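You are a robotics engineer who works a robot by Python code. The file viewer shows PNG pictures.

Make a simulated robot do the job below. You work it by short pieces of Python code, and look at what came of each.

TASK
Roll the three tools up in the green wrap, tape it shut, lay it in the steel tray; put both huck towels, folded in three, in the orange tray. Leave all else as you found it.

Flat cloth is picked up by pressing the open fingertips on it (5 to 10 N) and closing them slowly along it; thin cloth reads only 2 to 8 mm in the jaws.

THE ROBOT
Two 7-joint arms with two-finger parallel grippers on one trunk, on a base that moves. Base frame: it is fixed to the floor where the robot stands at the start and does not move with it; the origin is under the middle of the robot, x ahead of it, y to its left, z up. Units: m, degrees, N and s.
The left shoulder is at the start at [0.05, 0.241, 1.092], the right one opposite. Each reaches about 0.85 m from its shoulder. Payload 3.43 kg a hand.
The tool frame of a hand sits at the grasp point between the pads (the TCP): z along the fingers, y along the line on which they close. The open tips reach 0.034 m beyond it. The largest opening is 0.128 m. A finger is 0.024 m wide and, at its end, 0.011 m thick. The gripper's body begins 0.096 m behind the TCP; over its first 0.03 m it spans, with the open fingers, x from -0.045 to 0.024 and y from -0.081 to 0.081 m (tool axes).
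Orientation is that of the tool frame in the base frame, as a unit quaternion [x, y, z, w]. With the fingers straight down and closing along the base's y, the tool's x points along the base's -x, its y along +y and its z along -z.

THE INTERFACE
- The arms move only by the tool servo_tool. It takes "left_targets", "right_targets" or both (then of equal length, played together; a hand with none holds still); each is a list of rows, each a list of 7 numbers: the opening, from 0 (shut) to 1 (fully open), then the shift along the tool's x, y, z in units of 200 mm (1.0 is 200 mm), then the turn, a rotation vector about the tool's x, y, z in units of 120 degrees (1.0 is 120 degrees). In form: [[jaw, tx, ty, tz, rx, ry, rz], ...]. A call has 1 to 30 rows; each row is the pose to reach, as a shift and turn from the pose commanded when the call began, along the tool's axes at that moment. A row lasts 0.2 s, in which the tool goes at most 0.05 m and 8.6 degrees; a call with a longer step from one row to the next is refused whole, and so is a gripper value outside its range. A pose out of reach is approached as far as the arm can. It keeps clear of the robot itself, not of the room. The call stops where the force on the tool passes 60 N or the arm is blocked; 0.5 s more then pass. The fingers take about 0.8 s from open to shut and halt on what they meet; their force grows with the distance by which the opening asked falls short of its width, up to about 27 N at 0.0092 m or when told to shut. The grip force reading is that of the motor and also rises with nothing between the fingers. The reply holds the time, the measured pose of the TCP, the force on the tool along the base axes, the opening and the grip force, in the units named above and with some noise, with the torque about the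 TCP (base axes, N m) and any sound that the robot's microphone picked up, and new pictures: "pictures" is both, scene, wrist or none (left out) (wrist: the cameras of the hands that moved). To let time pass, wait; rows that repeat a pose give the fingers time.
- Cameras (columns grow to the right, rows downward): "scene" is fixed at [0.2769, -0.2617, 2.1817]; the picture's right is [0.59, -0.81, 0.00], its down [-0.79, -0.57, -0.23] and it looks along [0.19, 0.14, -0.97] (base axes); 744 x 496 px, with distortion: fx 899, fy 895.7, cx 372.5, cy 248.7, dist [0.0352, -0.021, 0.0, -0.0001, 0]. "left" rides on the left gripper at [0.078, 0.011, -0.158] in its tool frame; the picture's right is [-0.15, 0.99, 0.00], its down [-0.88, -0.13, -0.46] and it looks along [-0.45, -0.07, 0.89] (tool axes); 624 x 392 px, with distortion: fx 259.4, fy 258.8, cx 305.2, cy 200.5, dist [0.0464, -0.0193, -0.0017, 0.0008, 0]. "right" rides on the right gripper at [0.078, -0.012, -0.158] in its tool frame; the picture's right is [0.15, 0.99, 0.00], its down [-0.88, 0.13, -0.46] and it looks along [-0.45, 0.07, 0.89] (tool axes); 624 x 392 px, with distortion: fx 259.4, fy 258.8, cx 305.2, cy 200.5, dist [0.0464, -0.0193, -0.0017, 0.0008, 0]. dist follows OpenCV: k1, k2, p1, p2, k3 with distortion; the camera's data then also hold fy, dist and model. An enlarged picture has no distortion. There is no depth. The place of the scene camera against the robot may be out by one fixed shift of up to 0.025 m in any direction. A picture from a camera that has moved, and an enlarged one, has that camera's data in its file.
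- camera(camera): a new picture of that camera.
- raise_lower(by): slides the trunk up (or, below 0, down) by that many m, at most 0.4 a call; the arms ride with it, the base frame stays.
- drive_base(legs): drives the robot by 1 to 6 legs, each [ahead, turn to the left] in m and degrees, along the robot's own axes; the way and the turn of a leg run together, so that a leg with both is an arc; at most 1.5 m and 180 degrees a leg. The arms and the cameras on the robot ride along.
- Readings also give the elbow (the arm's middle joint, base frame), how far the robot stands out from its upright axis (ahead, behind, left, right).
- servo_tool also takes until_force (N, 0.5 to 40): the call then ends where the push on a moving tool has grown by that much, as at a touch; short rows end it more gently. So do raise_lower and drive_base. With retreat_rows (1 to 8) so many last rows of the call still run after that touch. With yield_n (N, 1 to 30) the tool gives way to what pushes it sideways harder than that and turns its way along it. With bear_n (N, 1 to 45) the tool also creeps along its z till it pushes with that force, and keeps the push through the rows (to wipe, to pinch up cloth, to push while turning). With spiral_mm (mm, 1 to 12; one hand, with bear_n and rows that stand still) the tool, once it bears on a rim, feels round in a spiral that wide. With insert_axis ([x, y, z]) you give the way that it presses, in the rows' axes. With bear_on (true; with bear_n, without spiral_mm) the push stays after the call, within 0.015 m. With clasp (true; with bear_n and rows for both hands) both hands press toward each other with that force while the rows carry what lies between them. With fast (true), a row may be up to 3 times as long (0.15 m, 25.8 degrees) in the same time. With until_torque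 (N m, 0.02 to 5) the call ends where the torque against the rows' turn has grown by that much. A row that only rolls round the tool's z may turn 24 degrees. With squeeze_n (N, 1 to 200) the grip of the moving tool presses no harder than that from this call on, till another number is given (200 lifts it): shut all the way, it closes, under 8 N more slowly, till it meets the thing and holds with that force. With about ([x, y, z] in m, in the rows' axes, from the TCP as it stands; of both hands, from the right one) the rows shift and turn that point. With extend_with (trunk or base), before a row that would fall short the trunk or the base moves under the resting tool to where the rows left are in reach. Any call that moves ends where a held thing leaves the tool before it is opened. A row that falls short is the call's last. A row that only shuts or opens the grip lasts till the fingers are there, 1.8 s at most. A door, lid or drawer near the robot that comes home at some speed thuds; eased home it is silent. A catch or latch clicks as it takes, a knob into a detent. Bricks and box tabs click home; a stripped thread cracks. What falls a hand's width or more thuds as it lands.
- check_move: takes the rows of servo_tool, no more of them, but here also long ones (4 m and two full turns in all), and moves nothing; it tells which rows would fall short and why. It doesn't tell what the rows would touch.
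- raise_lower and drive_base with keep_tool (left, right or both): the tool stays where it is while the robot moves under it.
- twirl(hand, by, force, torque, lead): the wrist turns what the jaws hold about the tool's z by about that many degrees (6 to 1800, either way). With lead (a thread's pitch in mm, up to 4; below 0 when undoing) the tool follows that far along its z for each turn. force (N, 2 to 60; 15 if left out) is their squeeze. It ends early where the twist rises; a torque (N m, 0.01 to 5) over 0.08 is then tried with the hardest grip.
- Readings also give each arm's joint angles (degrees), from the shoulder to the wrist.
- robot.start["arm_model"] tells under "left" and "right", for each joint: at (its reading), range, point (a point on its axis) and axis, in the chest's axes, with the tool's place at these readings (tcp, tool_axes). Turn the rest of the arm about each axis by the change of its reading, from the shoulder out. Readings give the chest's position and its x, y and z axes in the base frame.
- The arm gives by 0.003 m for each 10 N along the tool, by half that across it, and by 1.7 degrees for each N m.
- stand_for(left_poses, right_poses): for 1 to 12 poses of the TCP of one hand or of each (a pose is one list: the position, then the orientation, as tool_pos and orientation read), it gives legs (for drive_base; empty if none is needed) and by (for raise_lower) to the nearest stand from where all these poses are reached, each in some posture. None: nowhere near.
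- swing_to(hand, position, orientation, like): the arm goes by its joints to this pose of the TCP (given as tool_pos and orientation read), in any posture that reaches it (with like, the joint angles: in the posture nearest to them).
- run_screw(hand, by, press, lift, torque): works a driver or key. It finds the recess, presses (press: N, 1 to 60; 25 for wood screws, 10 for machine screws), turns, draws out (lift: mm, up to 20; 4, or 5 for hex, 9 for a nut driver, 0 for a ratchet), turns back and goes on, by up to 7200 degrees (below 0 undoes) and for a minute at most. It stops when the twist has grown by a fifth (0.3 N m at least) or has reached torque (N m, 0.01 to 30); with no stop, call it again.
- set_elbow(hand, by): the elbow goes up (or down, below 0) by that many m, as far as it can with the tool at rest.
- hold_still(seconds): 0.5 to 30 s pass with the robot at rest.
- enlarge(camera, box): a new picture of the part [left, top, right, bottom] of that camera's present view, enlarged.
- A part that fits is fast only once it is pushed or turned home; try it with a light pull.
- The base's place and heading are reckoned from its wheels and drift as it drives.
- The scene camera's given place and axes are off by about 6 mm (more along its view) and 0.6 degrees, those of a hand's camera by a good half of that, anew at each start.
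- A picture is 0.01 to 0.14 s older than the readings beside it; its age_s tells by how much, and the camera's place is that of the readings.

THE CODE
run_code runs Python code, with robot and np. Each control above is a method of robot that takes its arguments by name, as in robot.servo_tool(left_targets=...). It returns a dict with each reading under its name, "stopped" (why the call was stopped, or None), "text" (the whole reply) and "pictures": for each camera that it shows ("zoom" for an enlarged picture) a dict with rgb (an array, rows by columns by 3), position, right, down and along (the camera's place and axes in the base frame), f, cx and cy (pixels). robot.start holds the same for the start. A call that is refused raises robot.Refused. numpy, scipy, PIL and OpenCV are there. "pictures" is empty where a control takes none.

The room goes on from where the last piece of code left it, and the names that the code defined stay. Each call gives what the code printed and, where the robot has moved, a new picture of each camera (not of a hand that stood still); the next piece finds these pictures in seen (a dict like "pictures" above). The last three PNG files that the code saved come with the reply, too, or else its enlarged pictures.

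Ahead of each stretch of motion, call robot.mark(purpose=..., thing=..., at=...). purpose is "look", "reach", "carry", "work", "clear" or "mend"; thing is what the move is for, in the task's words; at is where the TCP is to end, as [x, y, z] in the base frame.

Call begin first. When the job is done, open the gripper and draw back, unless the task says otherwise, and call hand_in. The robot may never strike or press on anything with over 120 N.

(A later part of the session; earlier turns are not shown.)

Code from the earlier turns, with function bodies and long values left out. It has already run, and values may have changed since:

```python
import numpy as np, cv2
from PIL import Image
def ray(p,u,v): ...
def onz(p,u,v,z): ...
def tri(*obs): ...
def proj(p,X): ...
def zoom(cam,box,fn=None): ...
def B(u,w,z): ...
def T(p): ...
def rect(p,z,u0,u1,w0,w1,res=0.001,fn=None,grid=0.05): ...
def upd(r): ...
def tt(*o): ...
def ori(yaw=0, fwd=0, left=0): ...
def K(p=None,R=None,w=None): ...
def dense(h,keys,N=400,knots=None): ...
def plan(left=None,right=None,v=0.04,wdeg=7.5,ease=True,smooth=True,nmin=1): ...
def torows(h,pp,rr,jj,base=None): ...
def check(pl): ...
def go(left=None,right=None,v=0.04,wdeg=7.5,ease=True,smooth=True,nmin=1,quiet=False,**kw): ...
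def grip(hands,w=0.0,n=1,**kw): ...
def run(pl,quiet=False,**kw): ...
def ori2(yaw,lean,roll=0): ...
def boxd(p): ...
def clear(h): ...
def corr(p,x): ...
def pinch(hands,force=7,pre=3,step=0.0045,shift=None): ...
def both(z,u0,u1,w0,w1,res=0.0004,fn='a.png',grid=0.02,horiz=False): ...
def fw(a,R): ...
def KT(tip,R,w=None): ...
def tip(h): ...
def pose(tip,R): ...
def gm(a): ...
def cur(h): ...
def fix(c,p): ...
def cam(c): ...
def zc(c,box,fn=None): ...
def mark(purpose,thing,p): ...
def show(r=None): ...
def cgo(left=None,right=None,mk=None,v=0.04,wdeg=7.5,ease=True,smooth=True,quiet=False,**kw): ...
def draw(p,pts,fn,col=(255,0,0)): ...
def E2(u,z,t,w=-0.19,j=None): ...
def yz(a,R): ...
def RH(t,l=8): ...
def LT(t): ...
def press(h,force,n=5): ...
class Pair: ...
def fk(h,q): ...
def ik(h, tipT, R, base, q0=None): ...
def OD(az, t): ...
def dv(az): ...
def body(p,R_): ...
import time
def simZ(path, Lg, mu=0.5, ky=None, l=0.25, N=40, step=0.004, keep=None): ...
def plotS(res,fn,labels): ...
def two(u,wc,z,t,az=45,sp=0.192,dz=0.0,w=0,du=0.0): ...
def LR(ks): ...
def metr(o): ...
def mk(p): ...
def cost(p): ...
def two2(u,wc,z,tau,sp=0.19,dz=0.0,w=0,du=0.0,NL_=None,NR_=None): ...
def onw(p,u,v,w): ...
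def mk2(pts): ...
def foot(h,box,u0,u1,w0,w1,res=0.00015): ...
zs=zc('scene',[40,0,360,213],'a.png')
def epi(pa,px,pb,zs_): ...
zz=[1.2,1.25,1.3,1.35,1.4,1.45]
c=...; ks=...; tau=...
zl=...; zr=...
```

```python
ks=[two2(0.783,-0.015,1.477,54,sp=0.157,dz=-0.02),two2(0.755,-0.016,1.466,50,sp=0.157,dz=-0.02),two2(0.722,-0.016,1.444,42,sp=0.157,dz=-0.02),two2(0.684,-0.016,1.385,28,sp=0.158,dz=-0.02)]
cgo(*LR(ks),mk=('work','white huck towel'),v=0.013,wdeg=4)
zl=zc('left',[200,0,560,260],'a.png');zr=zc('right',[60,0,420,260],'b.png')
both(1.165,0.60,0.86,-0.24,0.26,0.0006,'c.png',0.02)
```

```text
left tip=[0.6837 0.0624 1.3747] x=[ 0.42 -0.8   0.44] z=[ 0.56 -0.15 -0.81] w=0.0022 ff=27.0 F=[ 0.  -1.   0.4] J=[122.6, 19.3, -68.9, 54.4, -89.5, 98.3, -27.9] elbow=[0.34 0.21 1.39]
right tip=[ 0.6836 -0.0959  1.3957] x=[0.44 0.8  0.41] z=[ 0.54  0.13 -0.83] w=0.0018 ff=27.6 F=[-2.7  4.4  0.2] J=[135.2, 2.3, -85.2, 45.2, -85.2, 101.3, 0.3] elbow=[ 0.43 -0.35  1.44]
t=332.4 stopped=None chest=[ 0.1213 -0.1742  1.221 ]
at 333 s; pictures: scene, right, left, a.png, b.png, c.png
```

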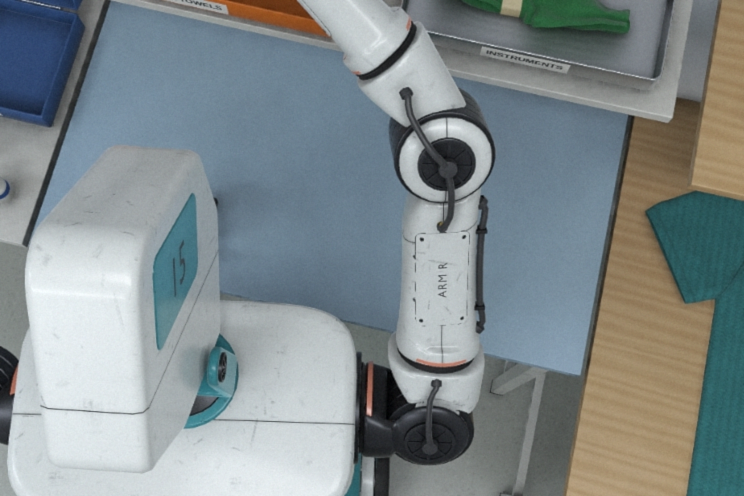

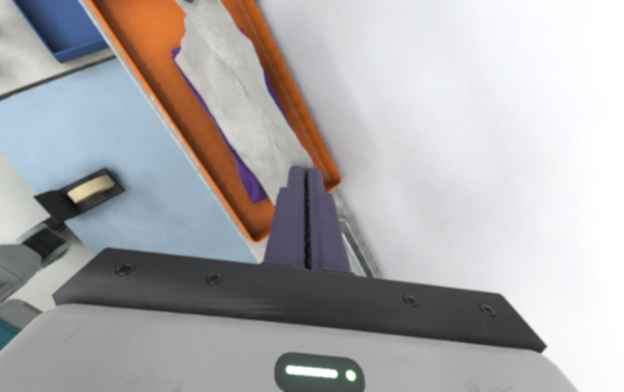

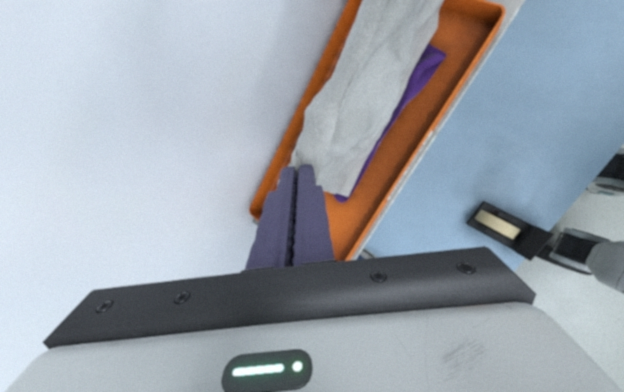

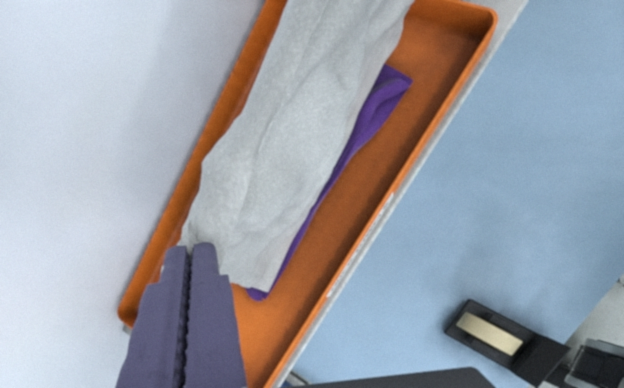

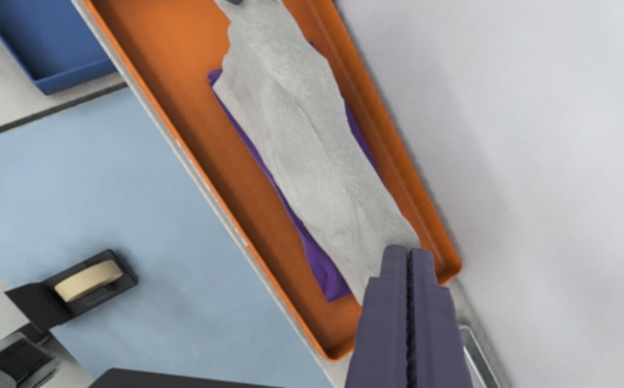

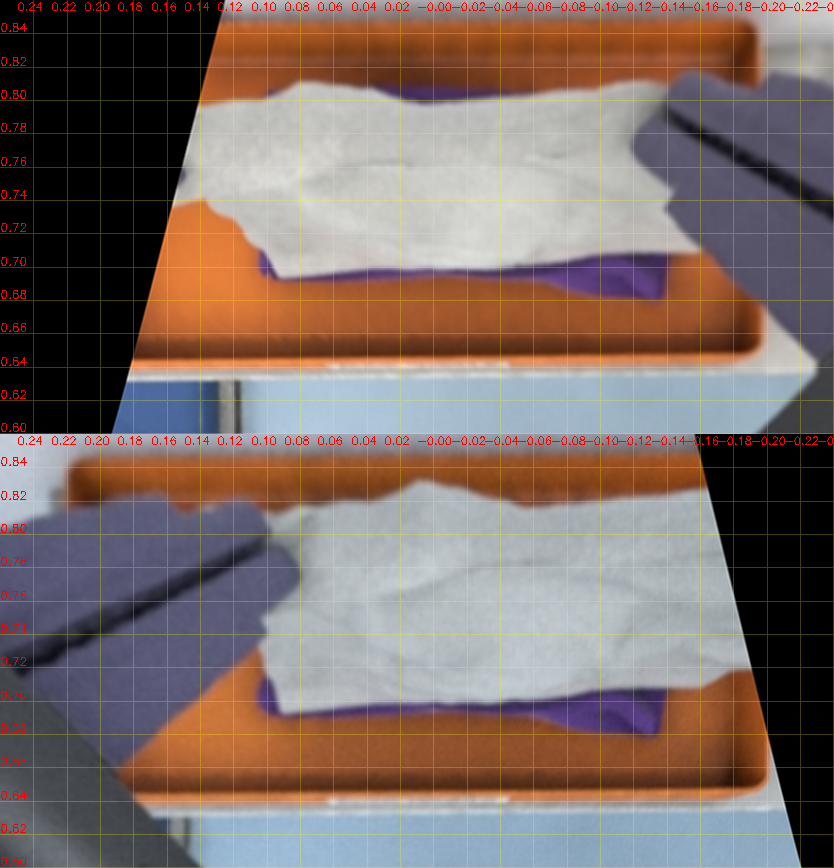

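```python
zl=zc('left',[290,130,400,220],'a.png');zr=zc('right',[150,0,290,110],'b.png');zl2=zc('left',[330,0,470,110],'c.png')
```

```text
at 333 s; pictures: a.png, b.png, c.png
```

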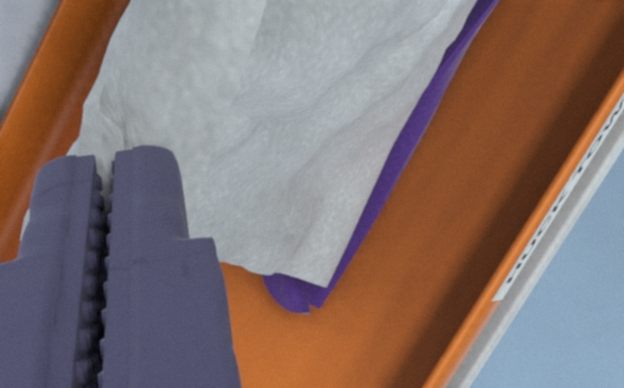

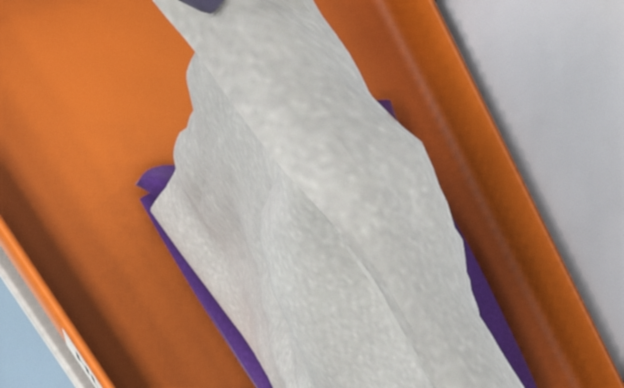

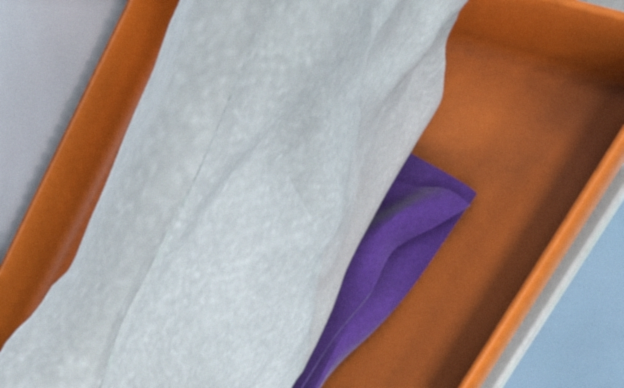

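```python
ks=[two2(0.688,-0.018,1.372,27,dz=-0.014,sp=0.158),two2(0.717,-0.021,1.36,27,dz=-0.013,sp=0.158),two2(0.758,-0.024,1.335,28,dz=-0.012,sp=0.158),two2(0.786,-0.026,1.275,28,dz=-0.01,sp=0.158)]
cgo(*LR(ks),mk=('work','white huck towel'),v=0.018,wdeg=4)
zl=zc('left',[250,0,600,270],'a.png');zr=zc('right',[20,0,380,270],'b.png')
both(1.168,0.60,0.86,-0.24,0.26,0.0006,'c.png',0.02)
```

```text
left tip=[0.7864 0.054  1.2705] x=[ 0.42 -0.79  0.44] z=[ 0.56 -0.15 -0.81] w=0.0022 ff=27.2 F=[-1.  -0.4  1.8] J=[112.0, 10.3, -73.2, 39.9, -94.1, 84.4, -36.3] elbow=[0.39 0.17 1.34]
right tip=[ 0.7859 -0.1047  1.2792] x=[0.44 0.8  0.41] z=[ 0.54  0.13 -0.83] w=0.0018 ff=26.6 F=[-3.4  3.8  0.1] J=[121.2, 7.2, -90.3, 49.0, -91.2, 87.4, -1.8] elbow=[ 0.48 -0.36  1.38]
t=335.4 stopped=None chest=[ 0.1212 -0.174   1.221 ]
at 335 s; pictures: scene, right, left, a.png, b.png, c.png
```

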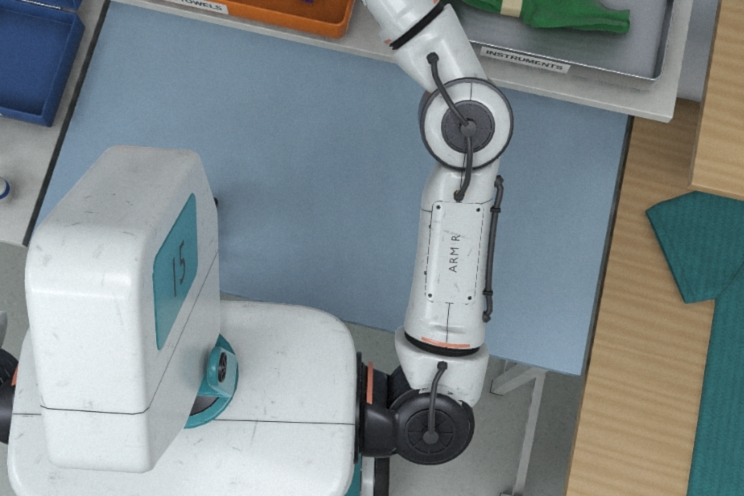

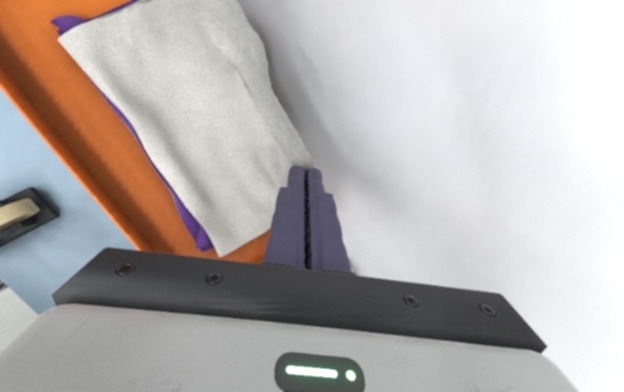

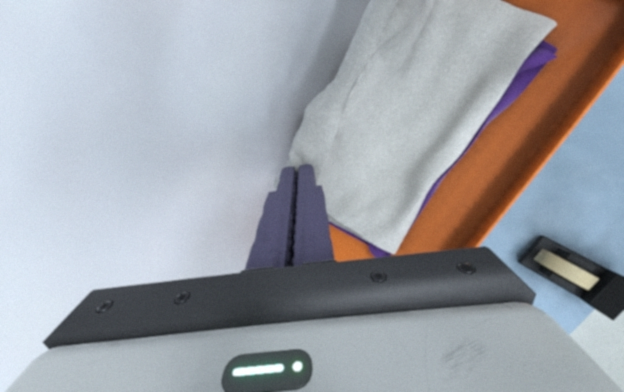

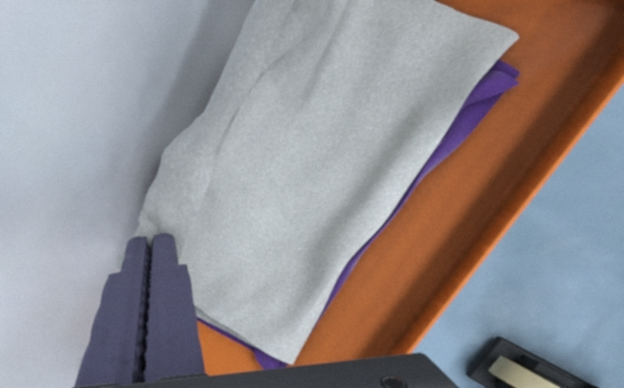

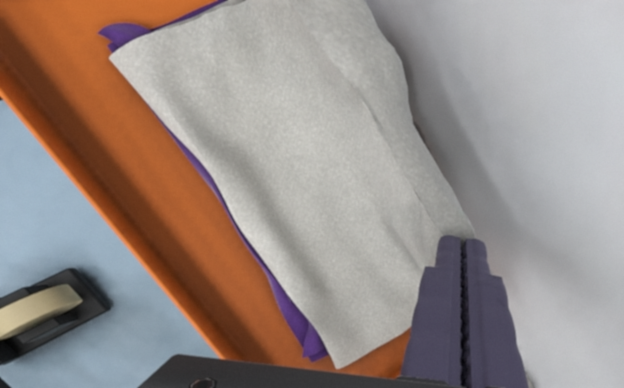

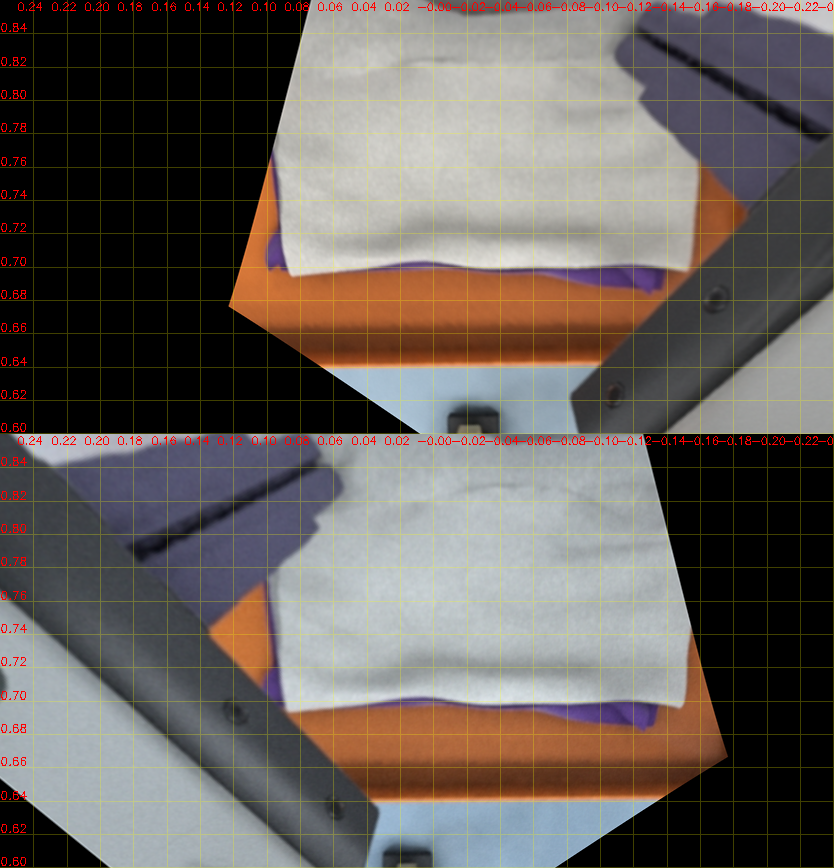

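```python
ks=[two2(0.781,-0.027,1.237,25,dz=-0.008,sp=0.158),two2(0.755,-0.029,1.209,17,dz=-0.004,sp=0.158),two2(0.724,-0.03,1.189,7,dz=0,sp=0.158,du=0.002)]
cgo(*LR(ks),mk=('work','white huck towel'),v=0.014,wdeg=4)
zl=zc('left',[180,0,500,230],'a.png');zr=zc('right',[120,0,440,230],'b.png')
both(1.172,0.60,0.86,-0.24,0.26,0.0006,'c.png',0.02)
```

```text
left tip=[0.7248 0.0491 1.189 ] x=[ 0.55 -0.79  0.26] z=[ 0.23 -0.15 -0.96] w=0.0022 ff=26.9 F=[ 0.9  0.6 -0.3] J=[108.3, 7.7, -75.1, 35.9, -88.6, 99.1, -35.3] elbow=[0.4  0.16 1.32]
right tip=[ 0.7234 -0.1092  1.1895] x=[0.56 0.8  0.22] z=[ 0.21  0.12 -0.97] w=0.0018 ff=27.4 F=[-1.2  3.7 -0.4] J=[114.0, 9.2, -87.9, 51.3, -80.9, 96.4, 1.3] elbow=[ 0.5  -0.37  1.35]
t=337.7 stopped=None chest=[ 0.1211 -0.174   1.221 ]
at 338 s; pictures: scene, right, left, a.png, b.png, c.png
```

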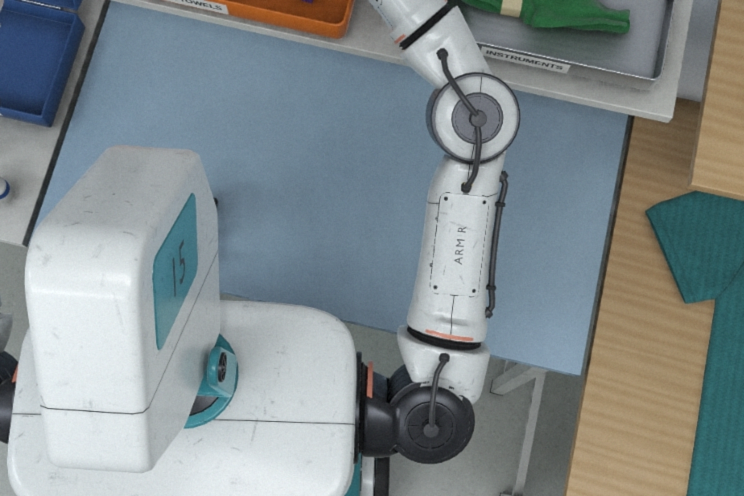

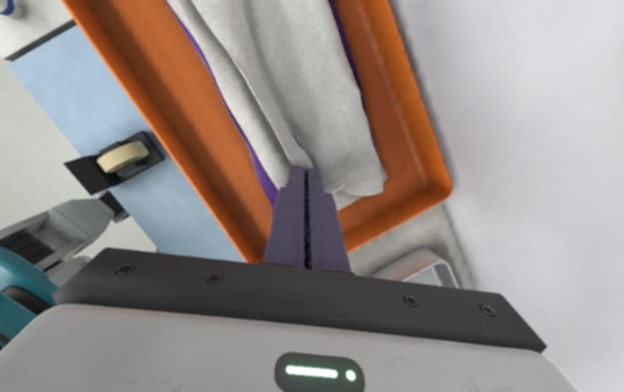

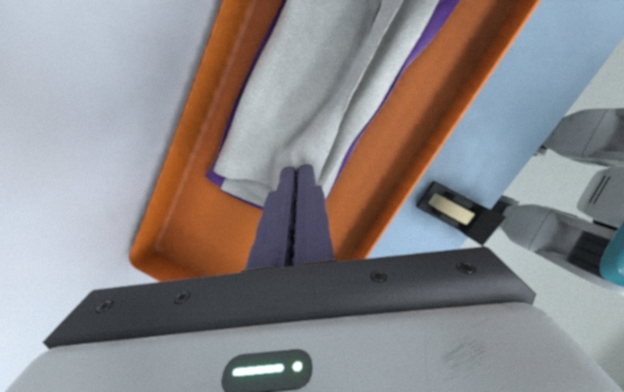

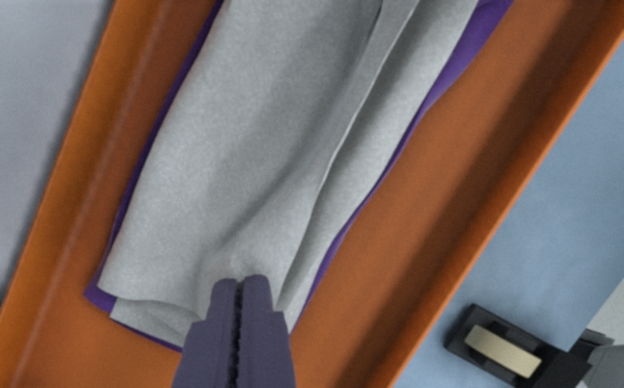

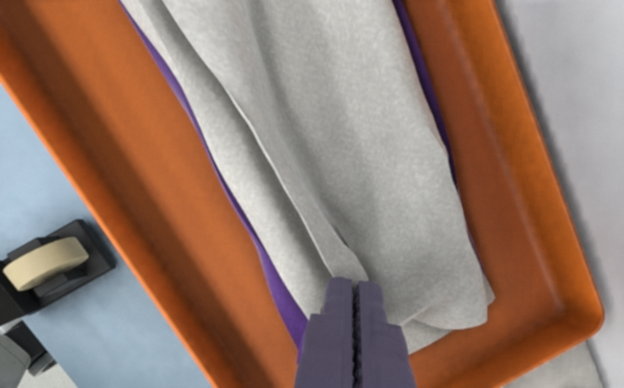

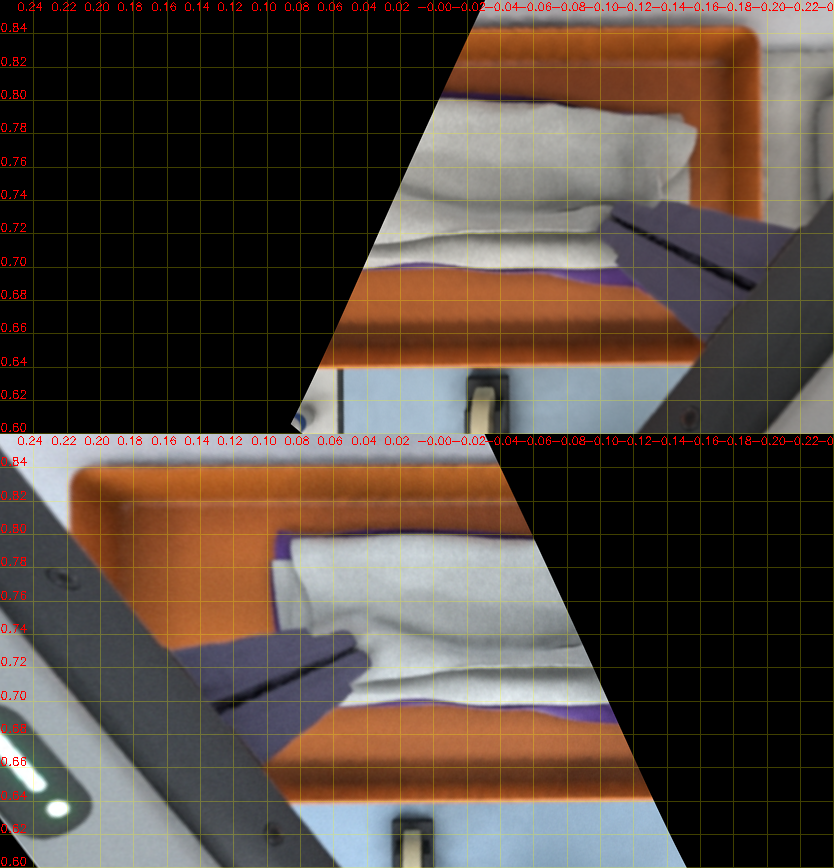

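```python
ks=[two2(0.717,-0.03,1.179,3,dz=0,sp=0.158,du=0.004),two2(0.713,-0.03,1.170,0,dz=0,sp=0.158,du=0.005)]
cgo(*LR(ks),mk=('work','white huck towel'),v=0.006,wdeg=3)
ks=[two2(0.713,-0.03,1.170,0,dz=0,sp=0.164,du=0.005,w=0.02),two2(0.712,-0.03,1.171,0,dz=0,sp=0.170,du=0.005,w=0.034)]
mark('clear','white huck towel',(0.67,-0.13,1.29))
run(plan(*LR(ks),v=0.002,nmin=4),quiet=True)
ks=[two2(0.71,-0.03,1.198,4,sp=0.176,du=0.005,w=0.038),two2(0.67,-0.03,1.26,18,sp=0.20,w=0.045)]
cgo(*LR(ks),v=0.025)
zl=zc('left',[200,0,480,220],'a.png');zr=zc('right',[160,0,440,220],'b.png')
both(1.168,0.60,0.86,-0.24,0.26,0.0006,'c.png',0.02)
```

```text
left tip=[0.7154 0.0482 1.1699] x=[ 0.57 -0.8   0.19] z=[ 0.11 -0.15 -0.98] w=0.0022 ff=26.7 F=[ 0.6 -0.6  0.3] J=[109.3, -3.2, -76.9, 13.6, -88.7, 104.3, -46.1] elbow=[0.41 0.1  1.33]
right tip=[ 0.7104 -0.1095  1.1699] x=[0.58 0.8  0.16] z=[ 0.09  0.13 -0.99] w=0.0018 ff=26.7 F=[-1.3  1.1  0.9] J=[111.7, 7.7, -87.1, 46.7, -77.8, 99.6, -0.4] elbow=[ 0.51 -0.36  1.34]
t=339.2 stopped=None chest=[ 0.1213 -0.1742  1.221 ]
left tip=[0.67   0.0697 1.2605] x=[ 0.49 -0.79  0.36] z=[ 0.41 -0.15 -0.9 ] w=0.0450 ff=0.1 F=[-0.8 -0.1  0.4] J=[112.0, 25.6, -70.7, 67.8, -87.4, 98.6, -21.3] elbow=[0.35 0.24 1.34]
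right tip=[ 0.6707 -0.1314  1.2599] x=[0.51 0.79 0.33] z=[ 0.39  0.13 -0.91] w=0.0446 ff=0.1 F=[-2.5  2.8 -1. ] J=[124.2, 19.2, -86.9, 75.5, -81.1, 96.3, 15.2] elbow=[ 0.48 -0.43  1.39]
t=342.0 stopped=None chest=[ 0.1214 -0.1743  1.2212]
at 342 s; pictures: scene, right, left, a.png, b.png, c.png
```

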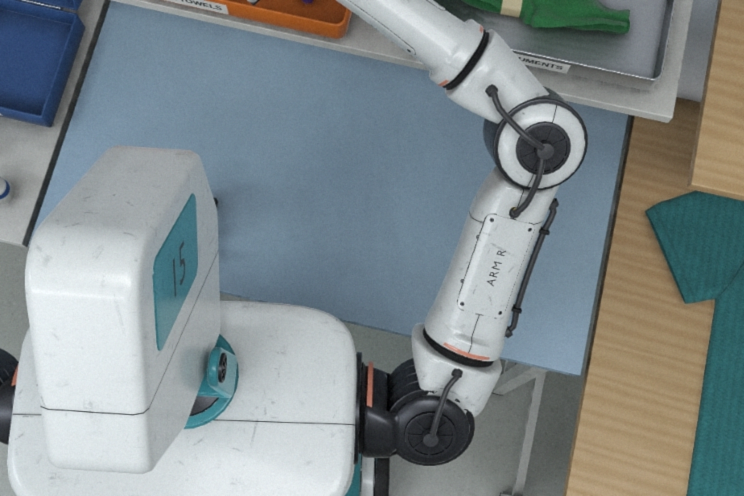

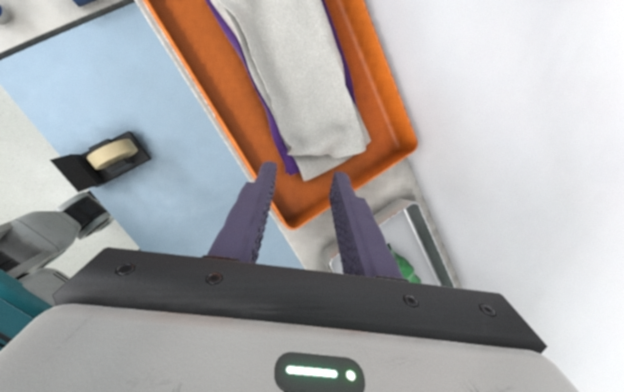

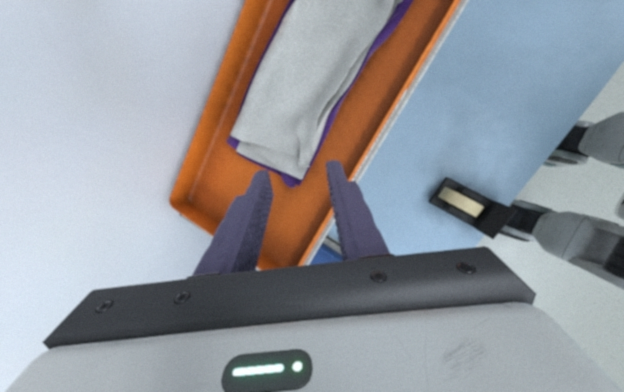

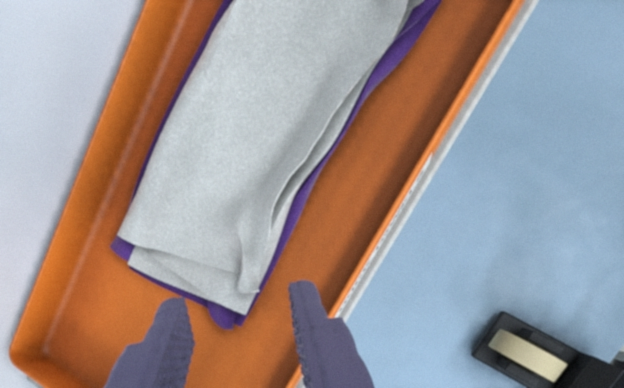

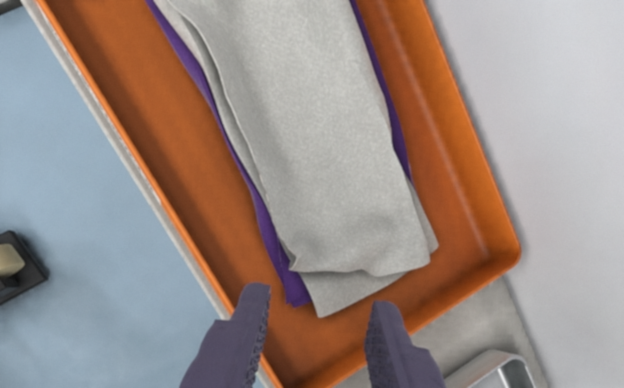

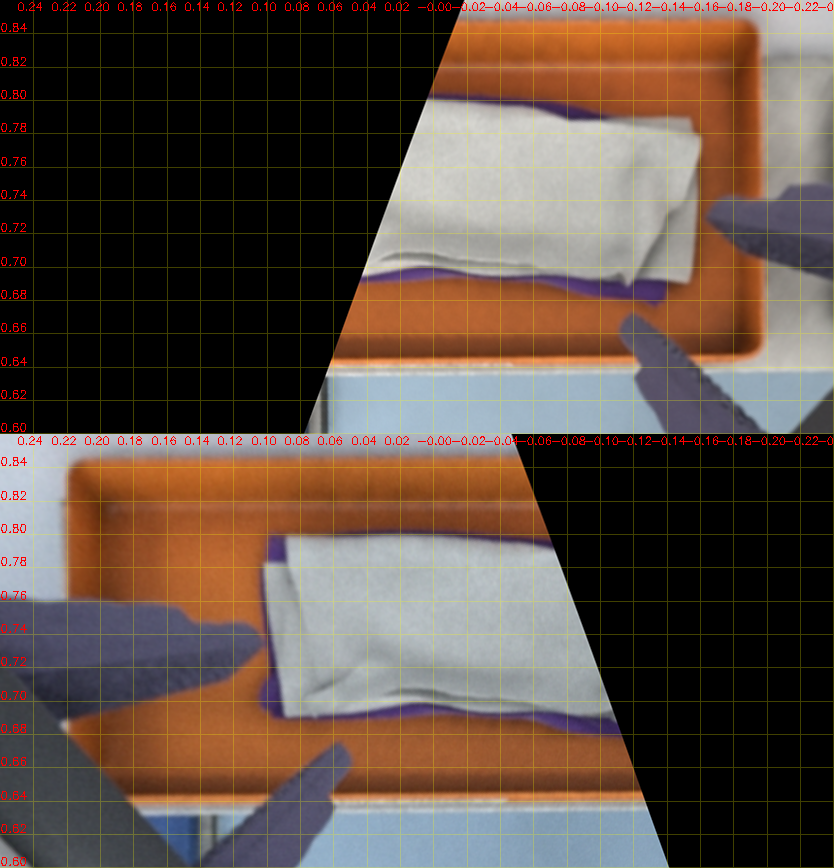

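```python
zl=zc('left',[255,90,355,200],'a.png');zr=zc('right',[270,95,380,190],'b.png')
Image.fromarray(np.vstack([zc('left',[300,20,420,130])['rgb'],zc('right',[200,0,320,130])['rgb']])).save('c.png')
```

```text
at 342 s; pictures: a.png, b.png, c.png
```

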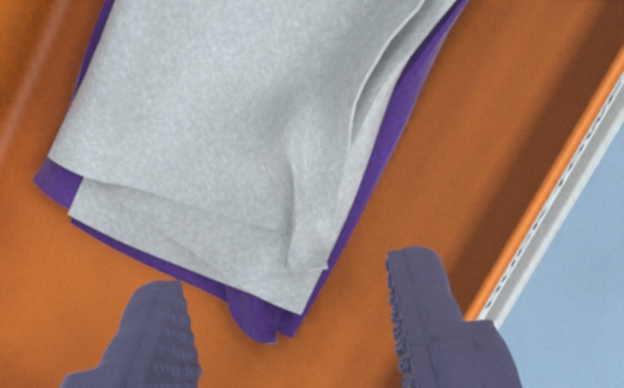

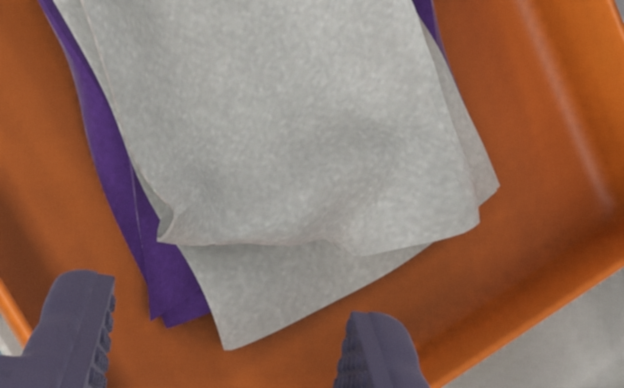

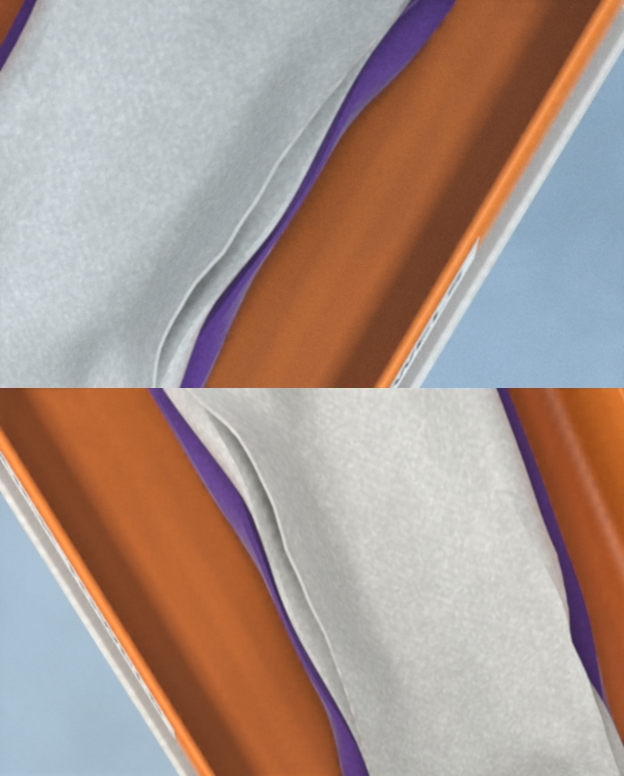

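```python
def enh(im):
    g=im.astype(np.float32).mean(2);b=cv2.GaussianBlur(g,(0,0),14);return np.clip(128+(cv2.GaussianBlur(g,(0,0),1.2)-b)*7,0,255).astype(np.uint8)
def avg(c,box,n=6): return np.mean([zc(c,box)['rgb'].astype(np.float32) for _ in range(n)],0).astype(np.uint8)
a=avg('right',[262,112,366,178]);b=avg('left',[255,115,359,181])
Image.fromarray(np.vstack([np.hstack([a,np.dstack([enh(a)]*3)]),np.hstack([b,np.dstack([enh(b)]*3)])])).save('a.png')
```

```text
at 342 s; pictures: a.png
```

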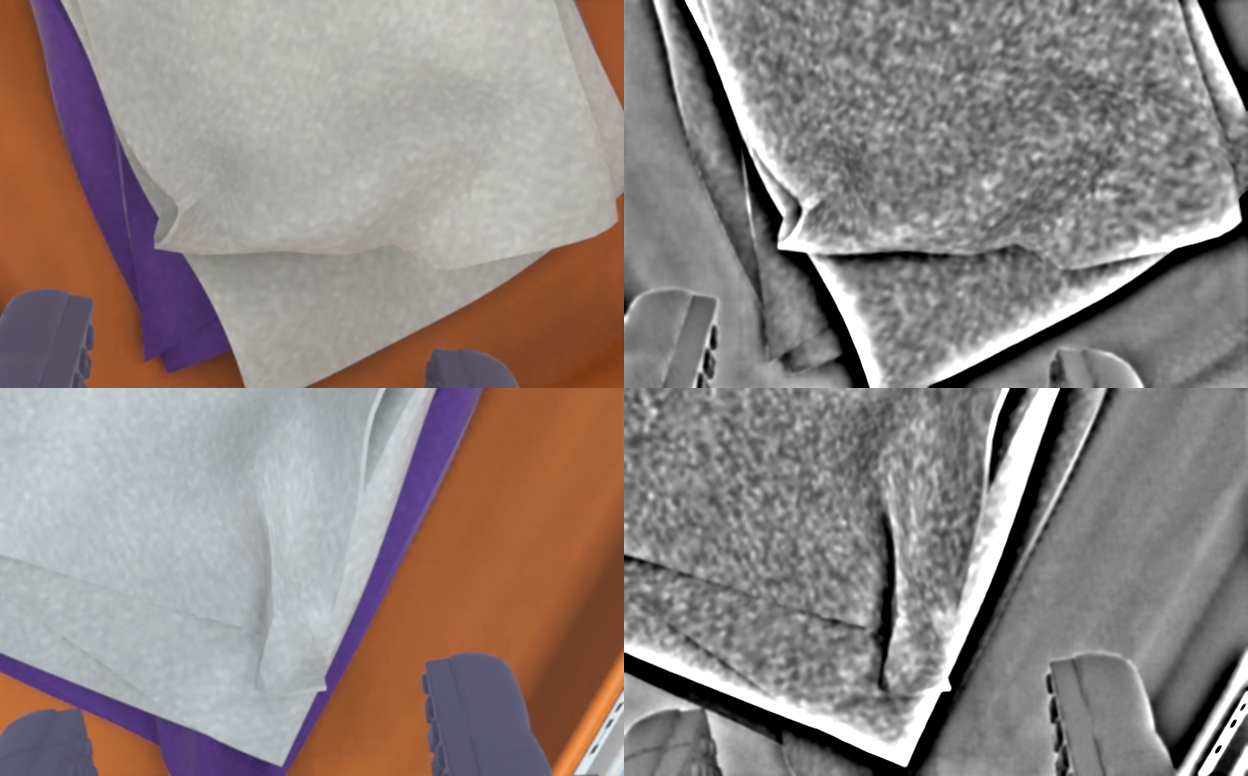

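```python
ks=[two2(0.60,-0.05,1.285,26,sp=0.25,w=0.07),two2(0.52,-0.08,1.28,32,sp=0.32,w=0.09)]
cgo(*LR(ks),mk=('clear','white huck towel'),v=0.035)
zc('scene',[380,0,700,130],'a.png')
zr=zc('right',[330,0,624,260],'b.png')
both(1.165,0.60,0.86,-0.60,0.26,0.001,'c.png',0.05)
```

```text
left tip=[0.5191 0.0808 1.279 ] x=[ 0.39 -0.8   0.47] z=[ 0.62 -0.15 -0.77] w=0.0907 ff=0.0 F=[-1.   1.5  0.6] J=[112.8, 52.1, -59.6, 115.1, -81.5, 96.7, -0.6] elbow=[0.25 0.34 1.31]
right tip=[ 0.5196 -0.2398  1.2801] x=[0.4  0.8  0.44] z=[ 0.6   0.13 -0.79] w=0.0904 ff=0.1 F=[-2.5  3.7 -1.3] J=[137.5, 42.4, -77.4, 121.7, -73.3, 102.2, 37.5] elbow=[ 0.42 -0.56  1.4 ]
t=344.2 stopped=None chest=[ 0.1212 -0.1741  1.2208]
at 344 s; pictures: scene, right, left, a.png, b.png, c.png
```

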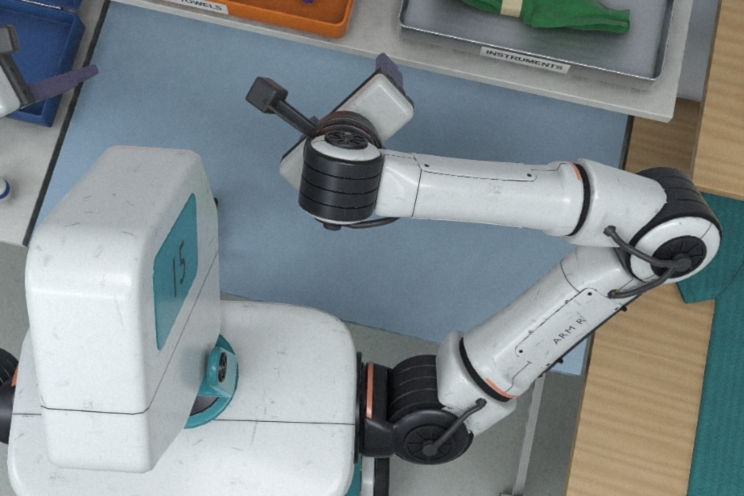

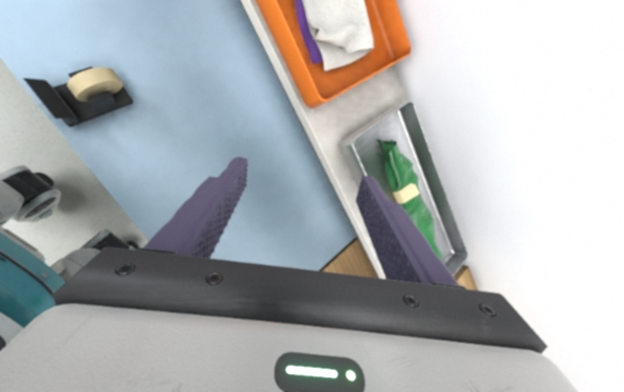

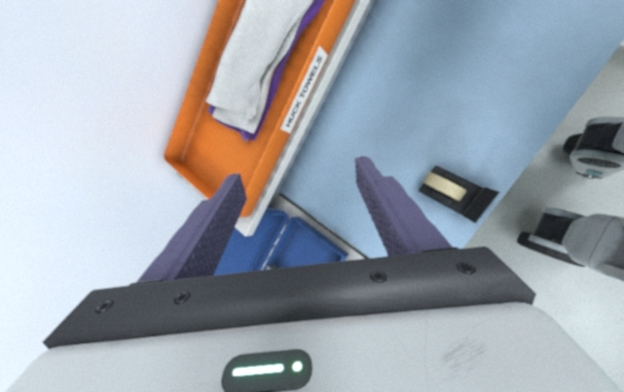

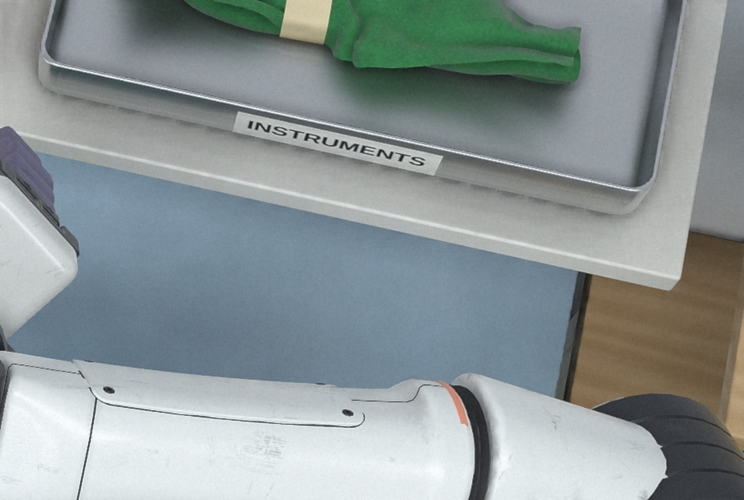

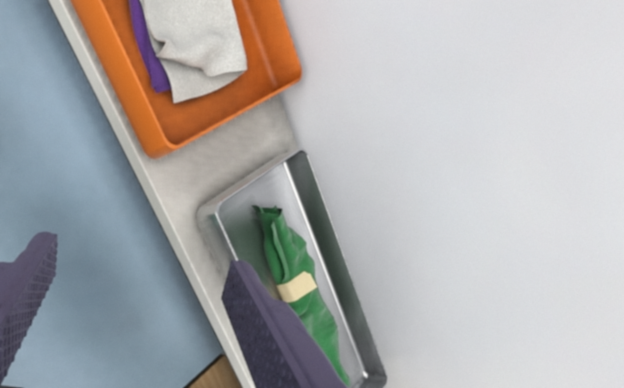

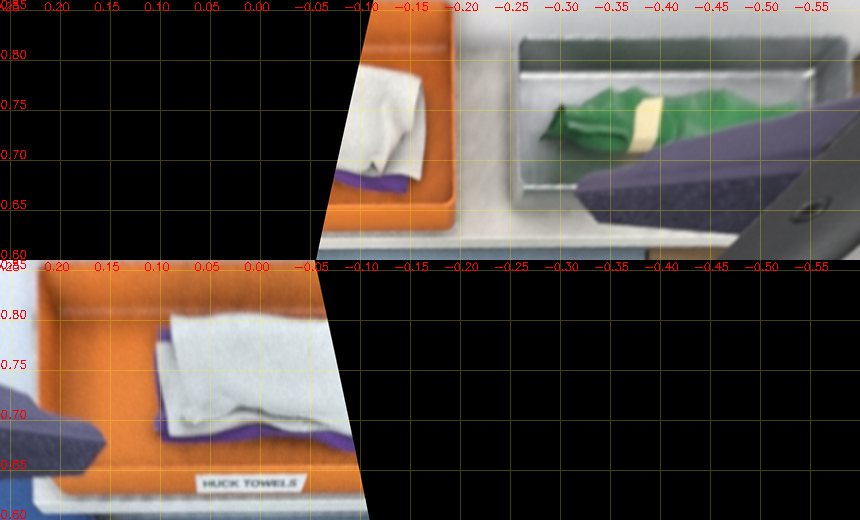

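```python
s0=robot.start['pictures']['scene']['rgb'];s1=robot.camera(camera='scene')['pictures']['scene']['rgb']
Image.fromarray(np.vstack([s0,s1])).save('a.png')
zc('right',[360,130,460,250],'b.png')
a=rect(cam('left'),0.79,0.33,0.56,-0.08,0.12,0.0005,None,0.02);b=rect(fix('scene',robot.start['pictures']['scene']),0.79,0.33,0.56,-0.08,0.12,0.0005,None,0.02)
Image.fromarray(np.hstack([b,a])).save('c.png')
```

```text
at 344 s; pictures: a.png, b.png, c.png
```

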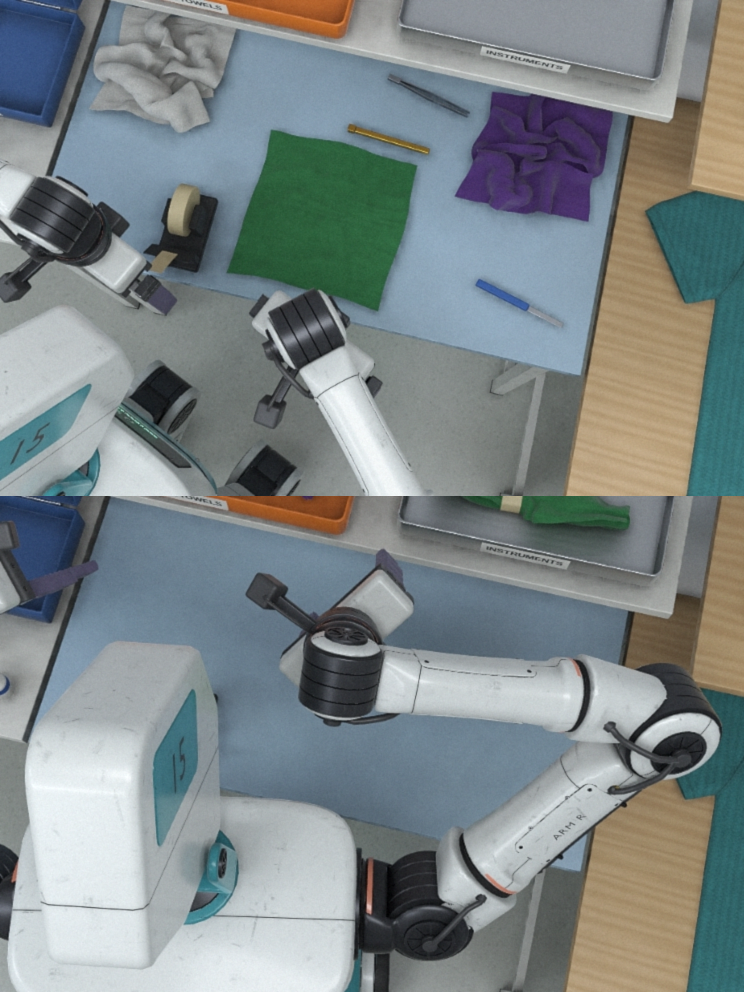

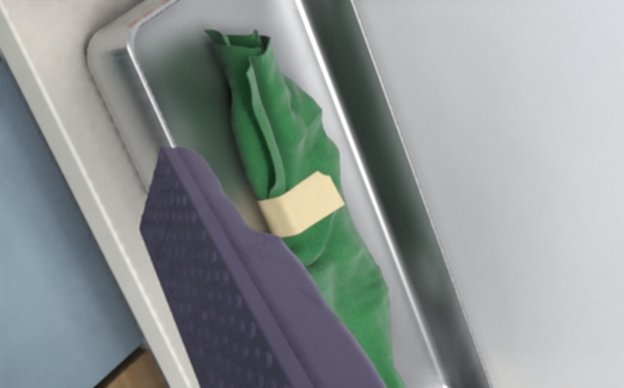

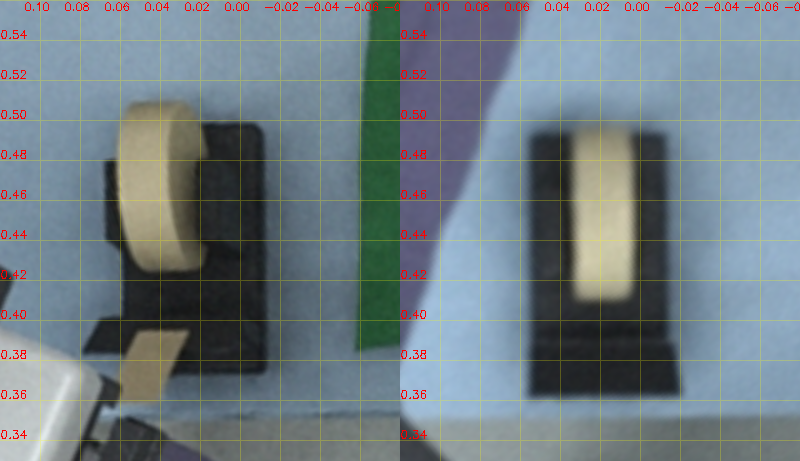

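Request:
hand_in()

```text
Handed in.
```

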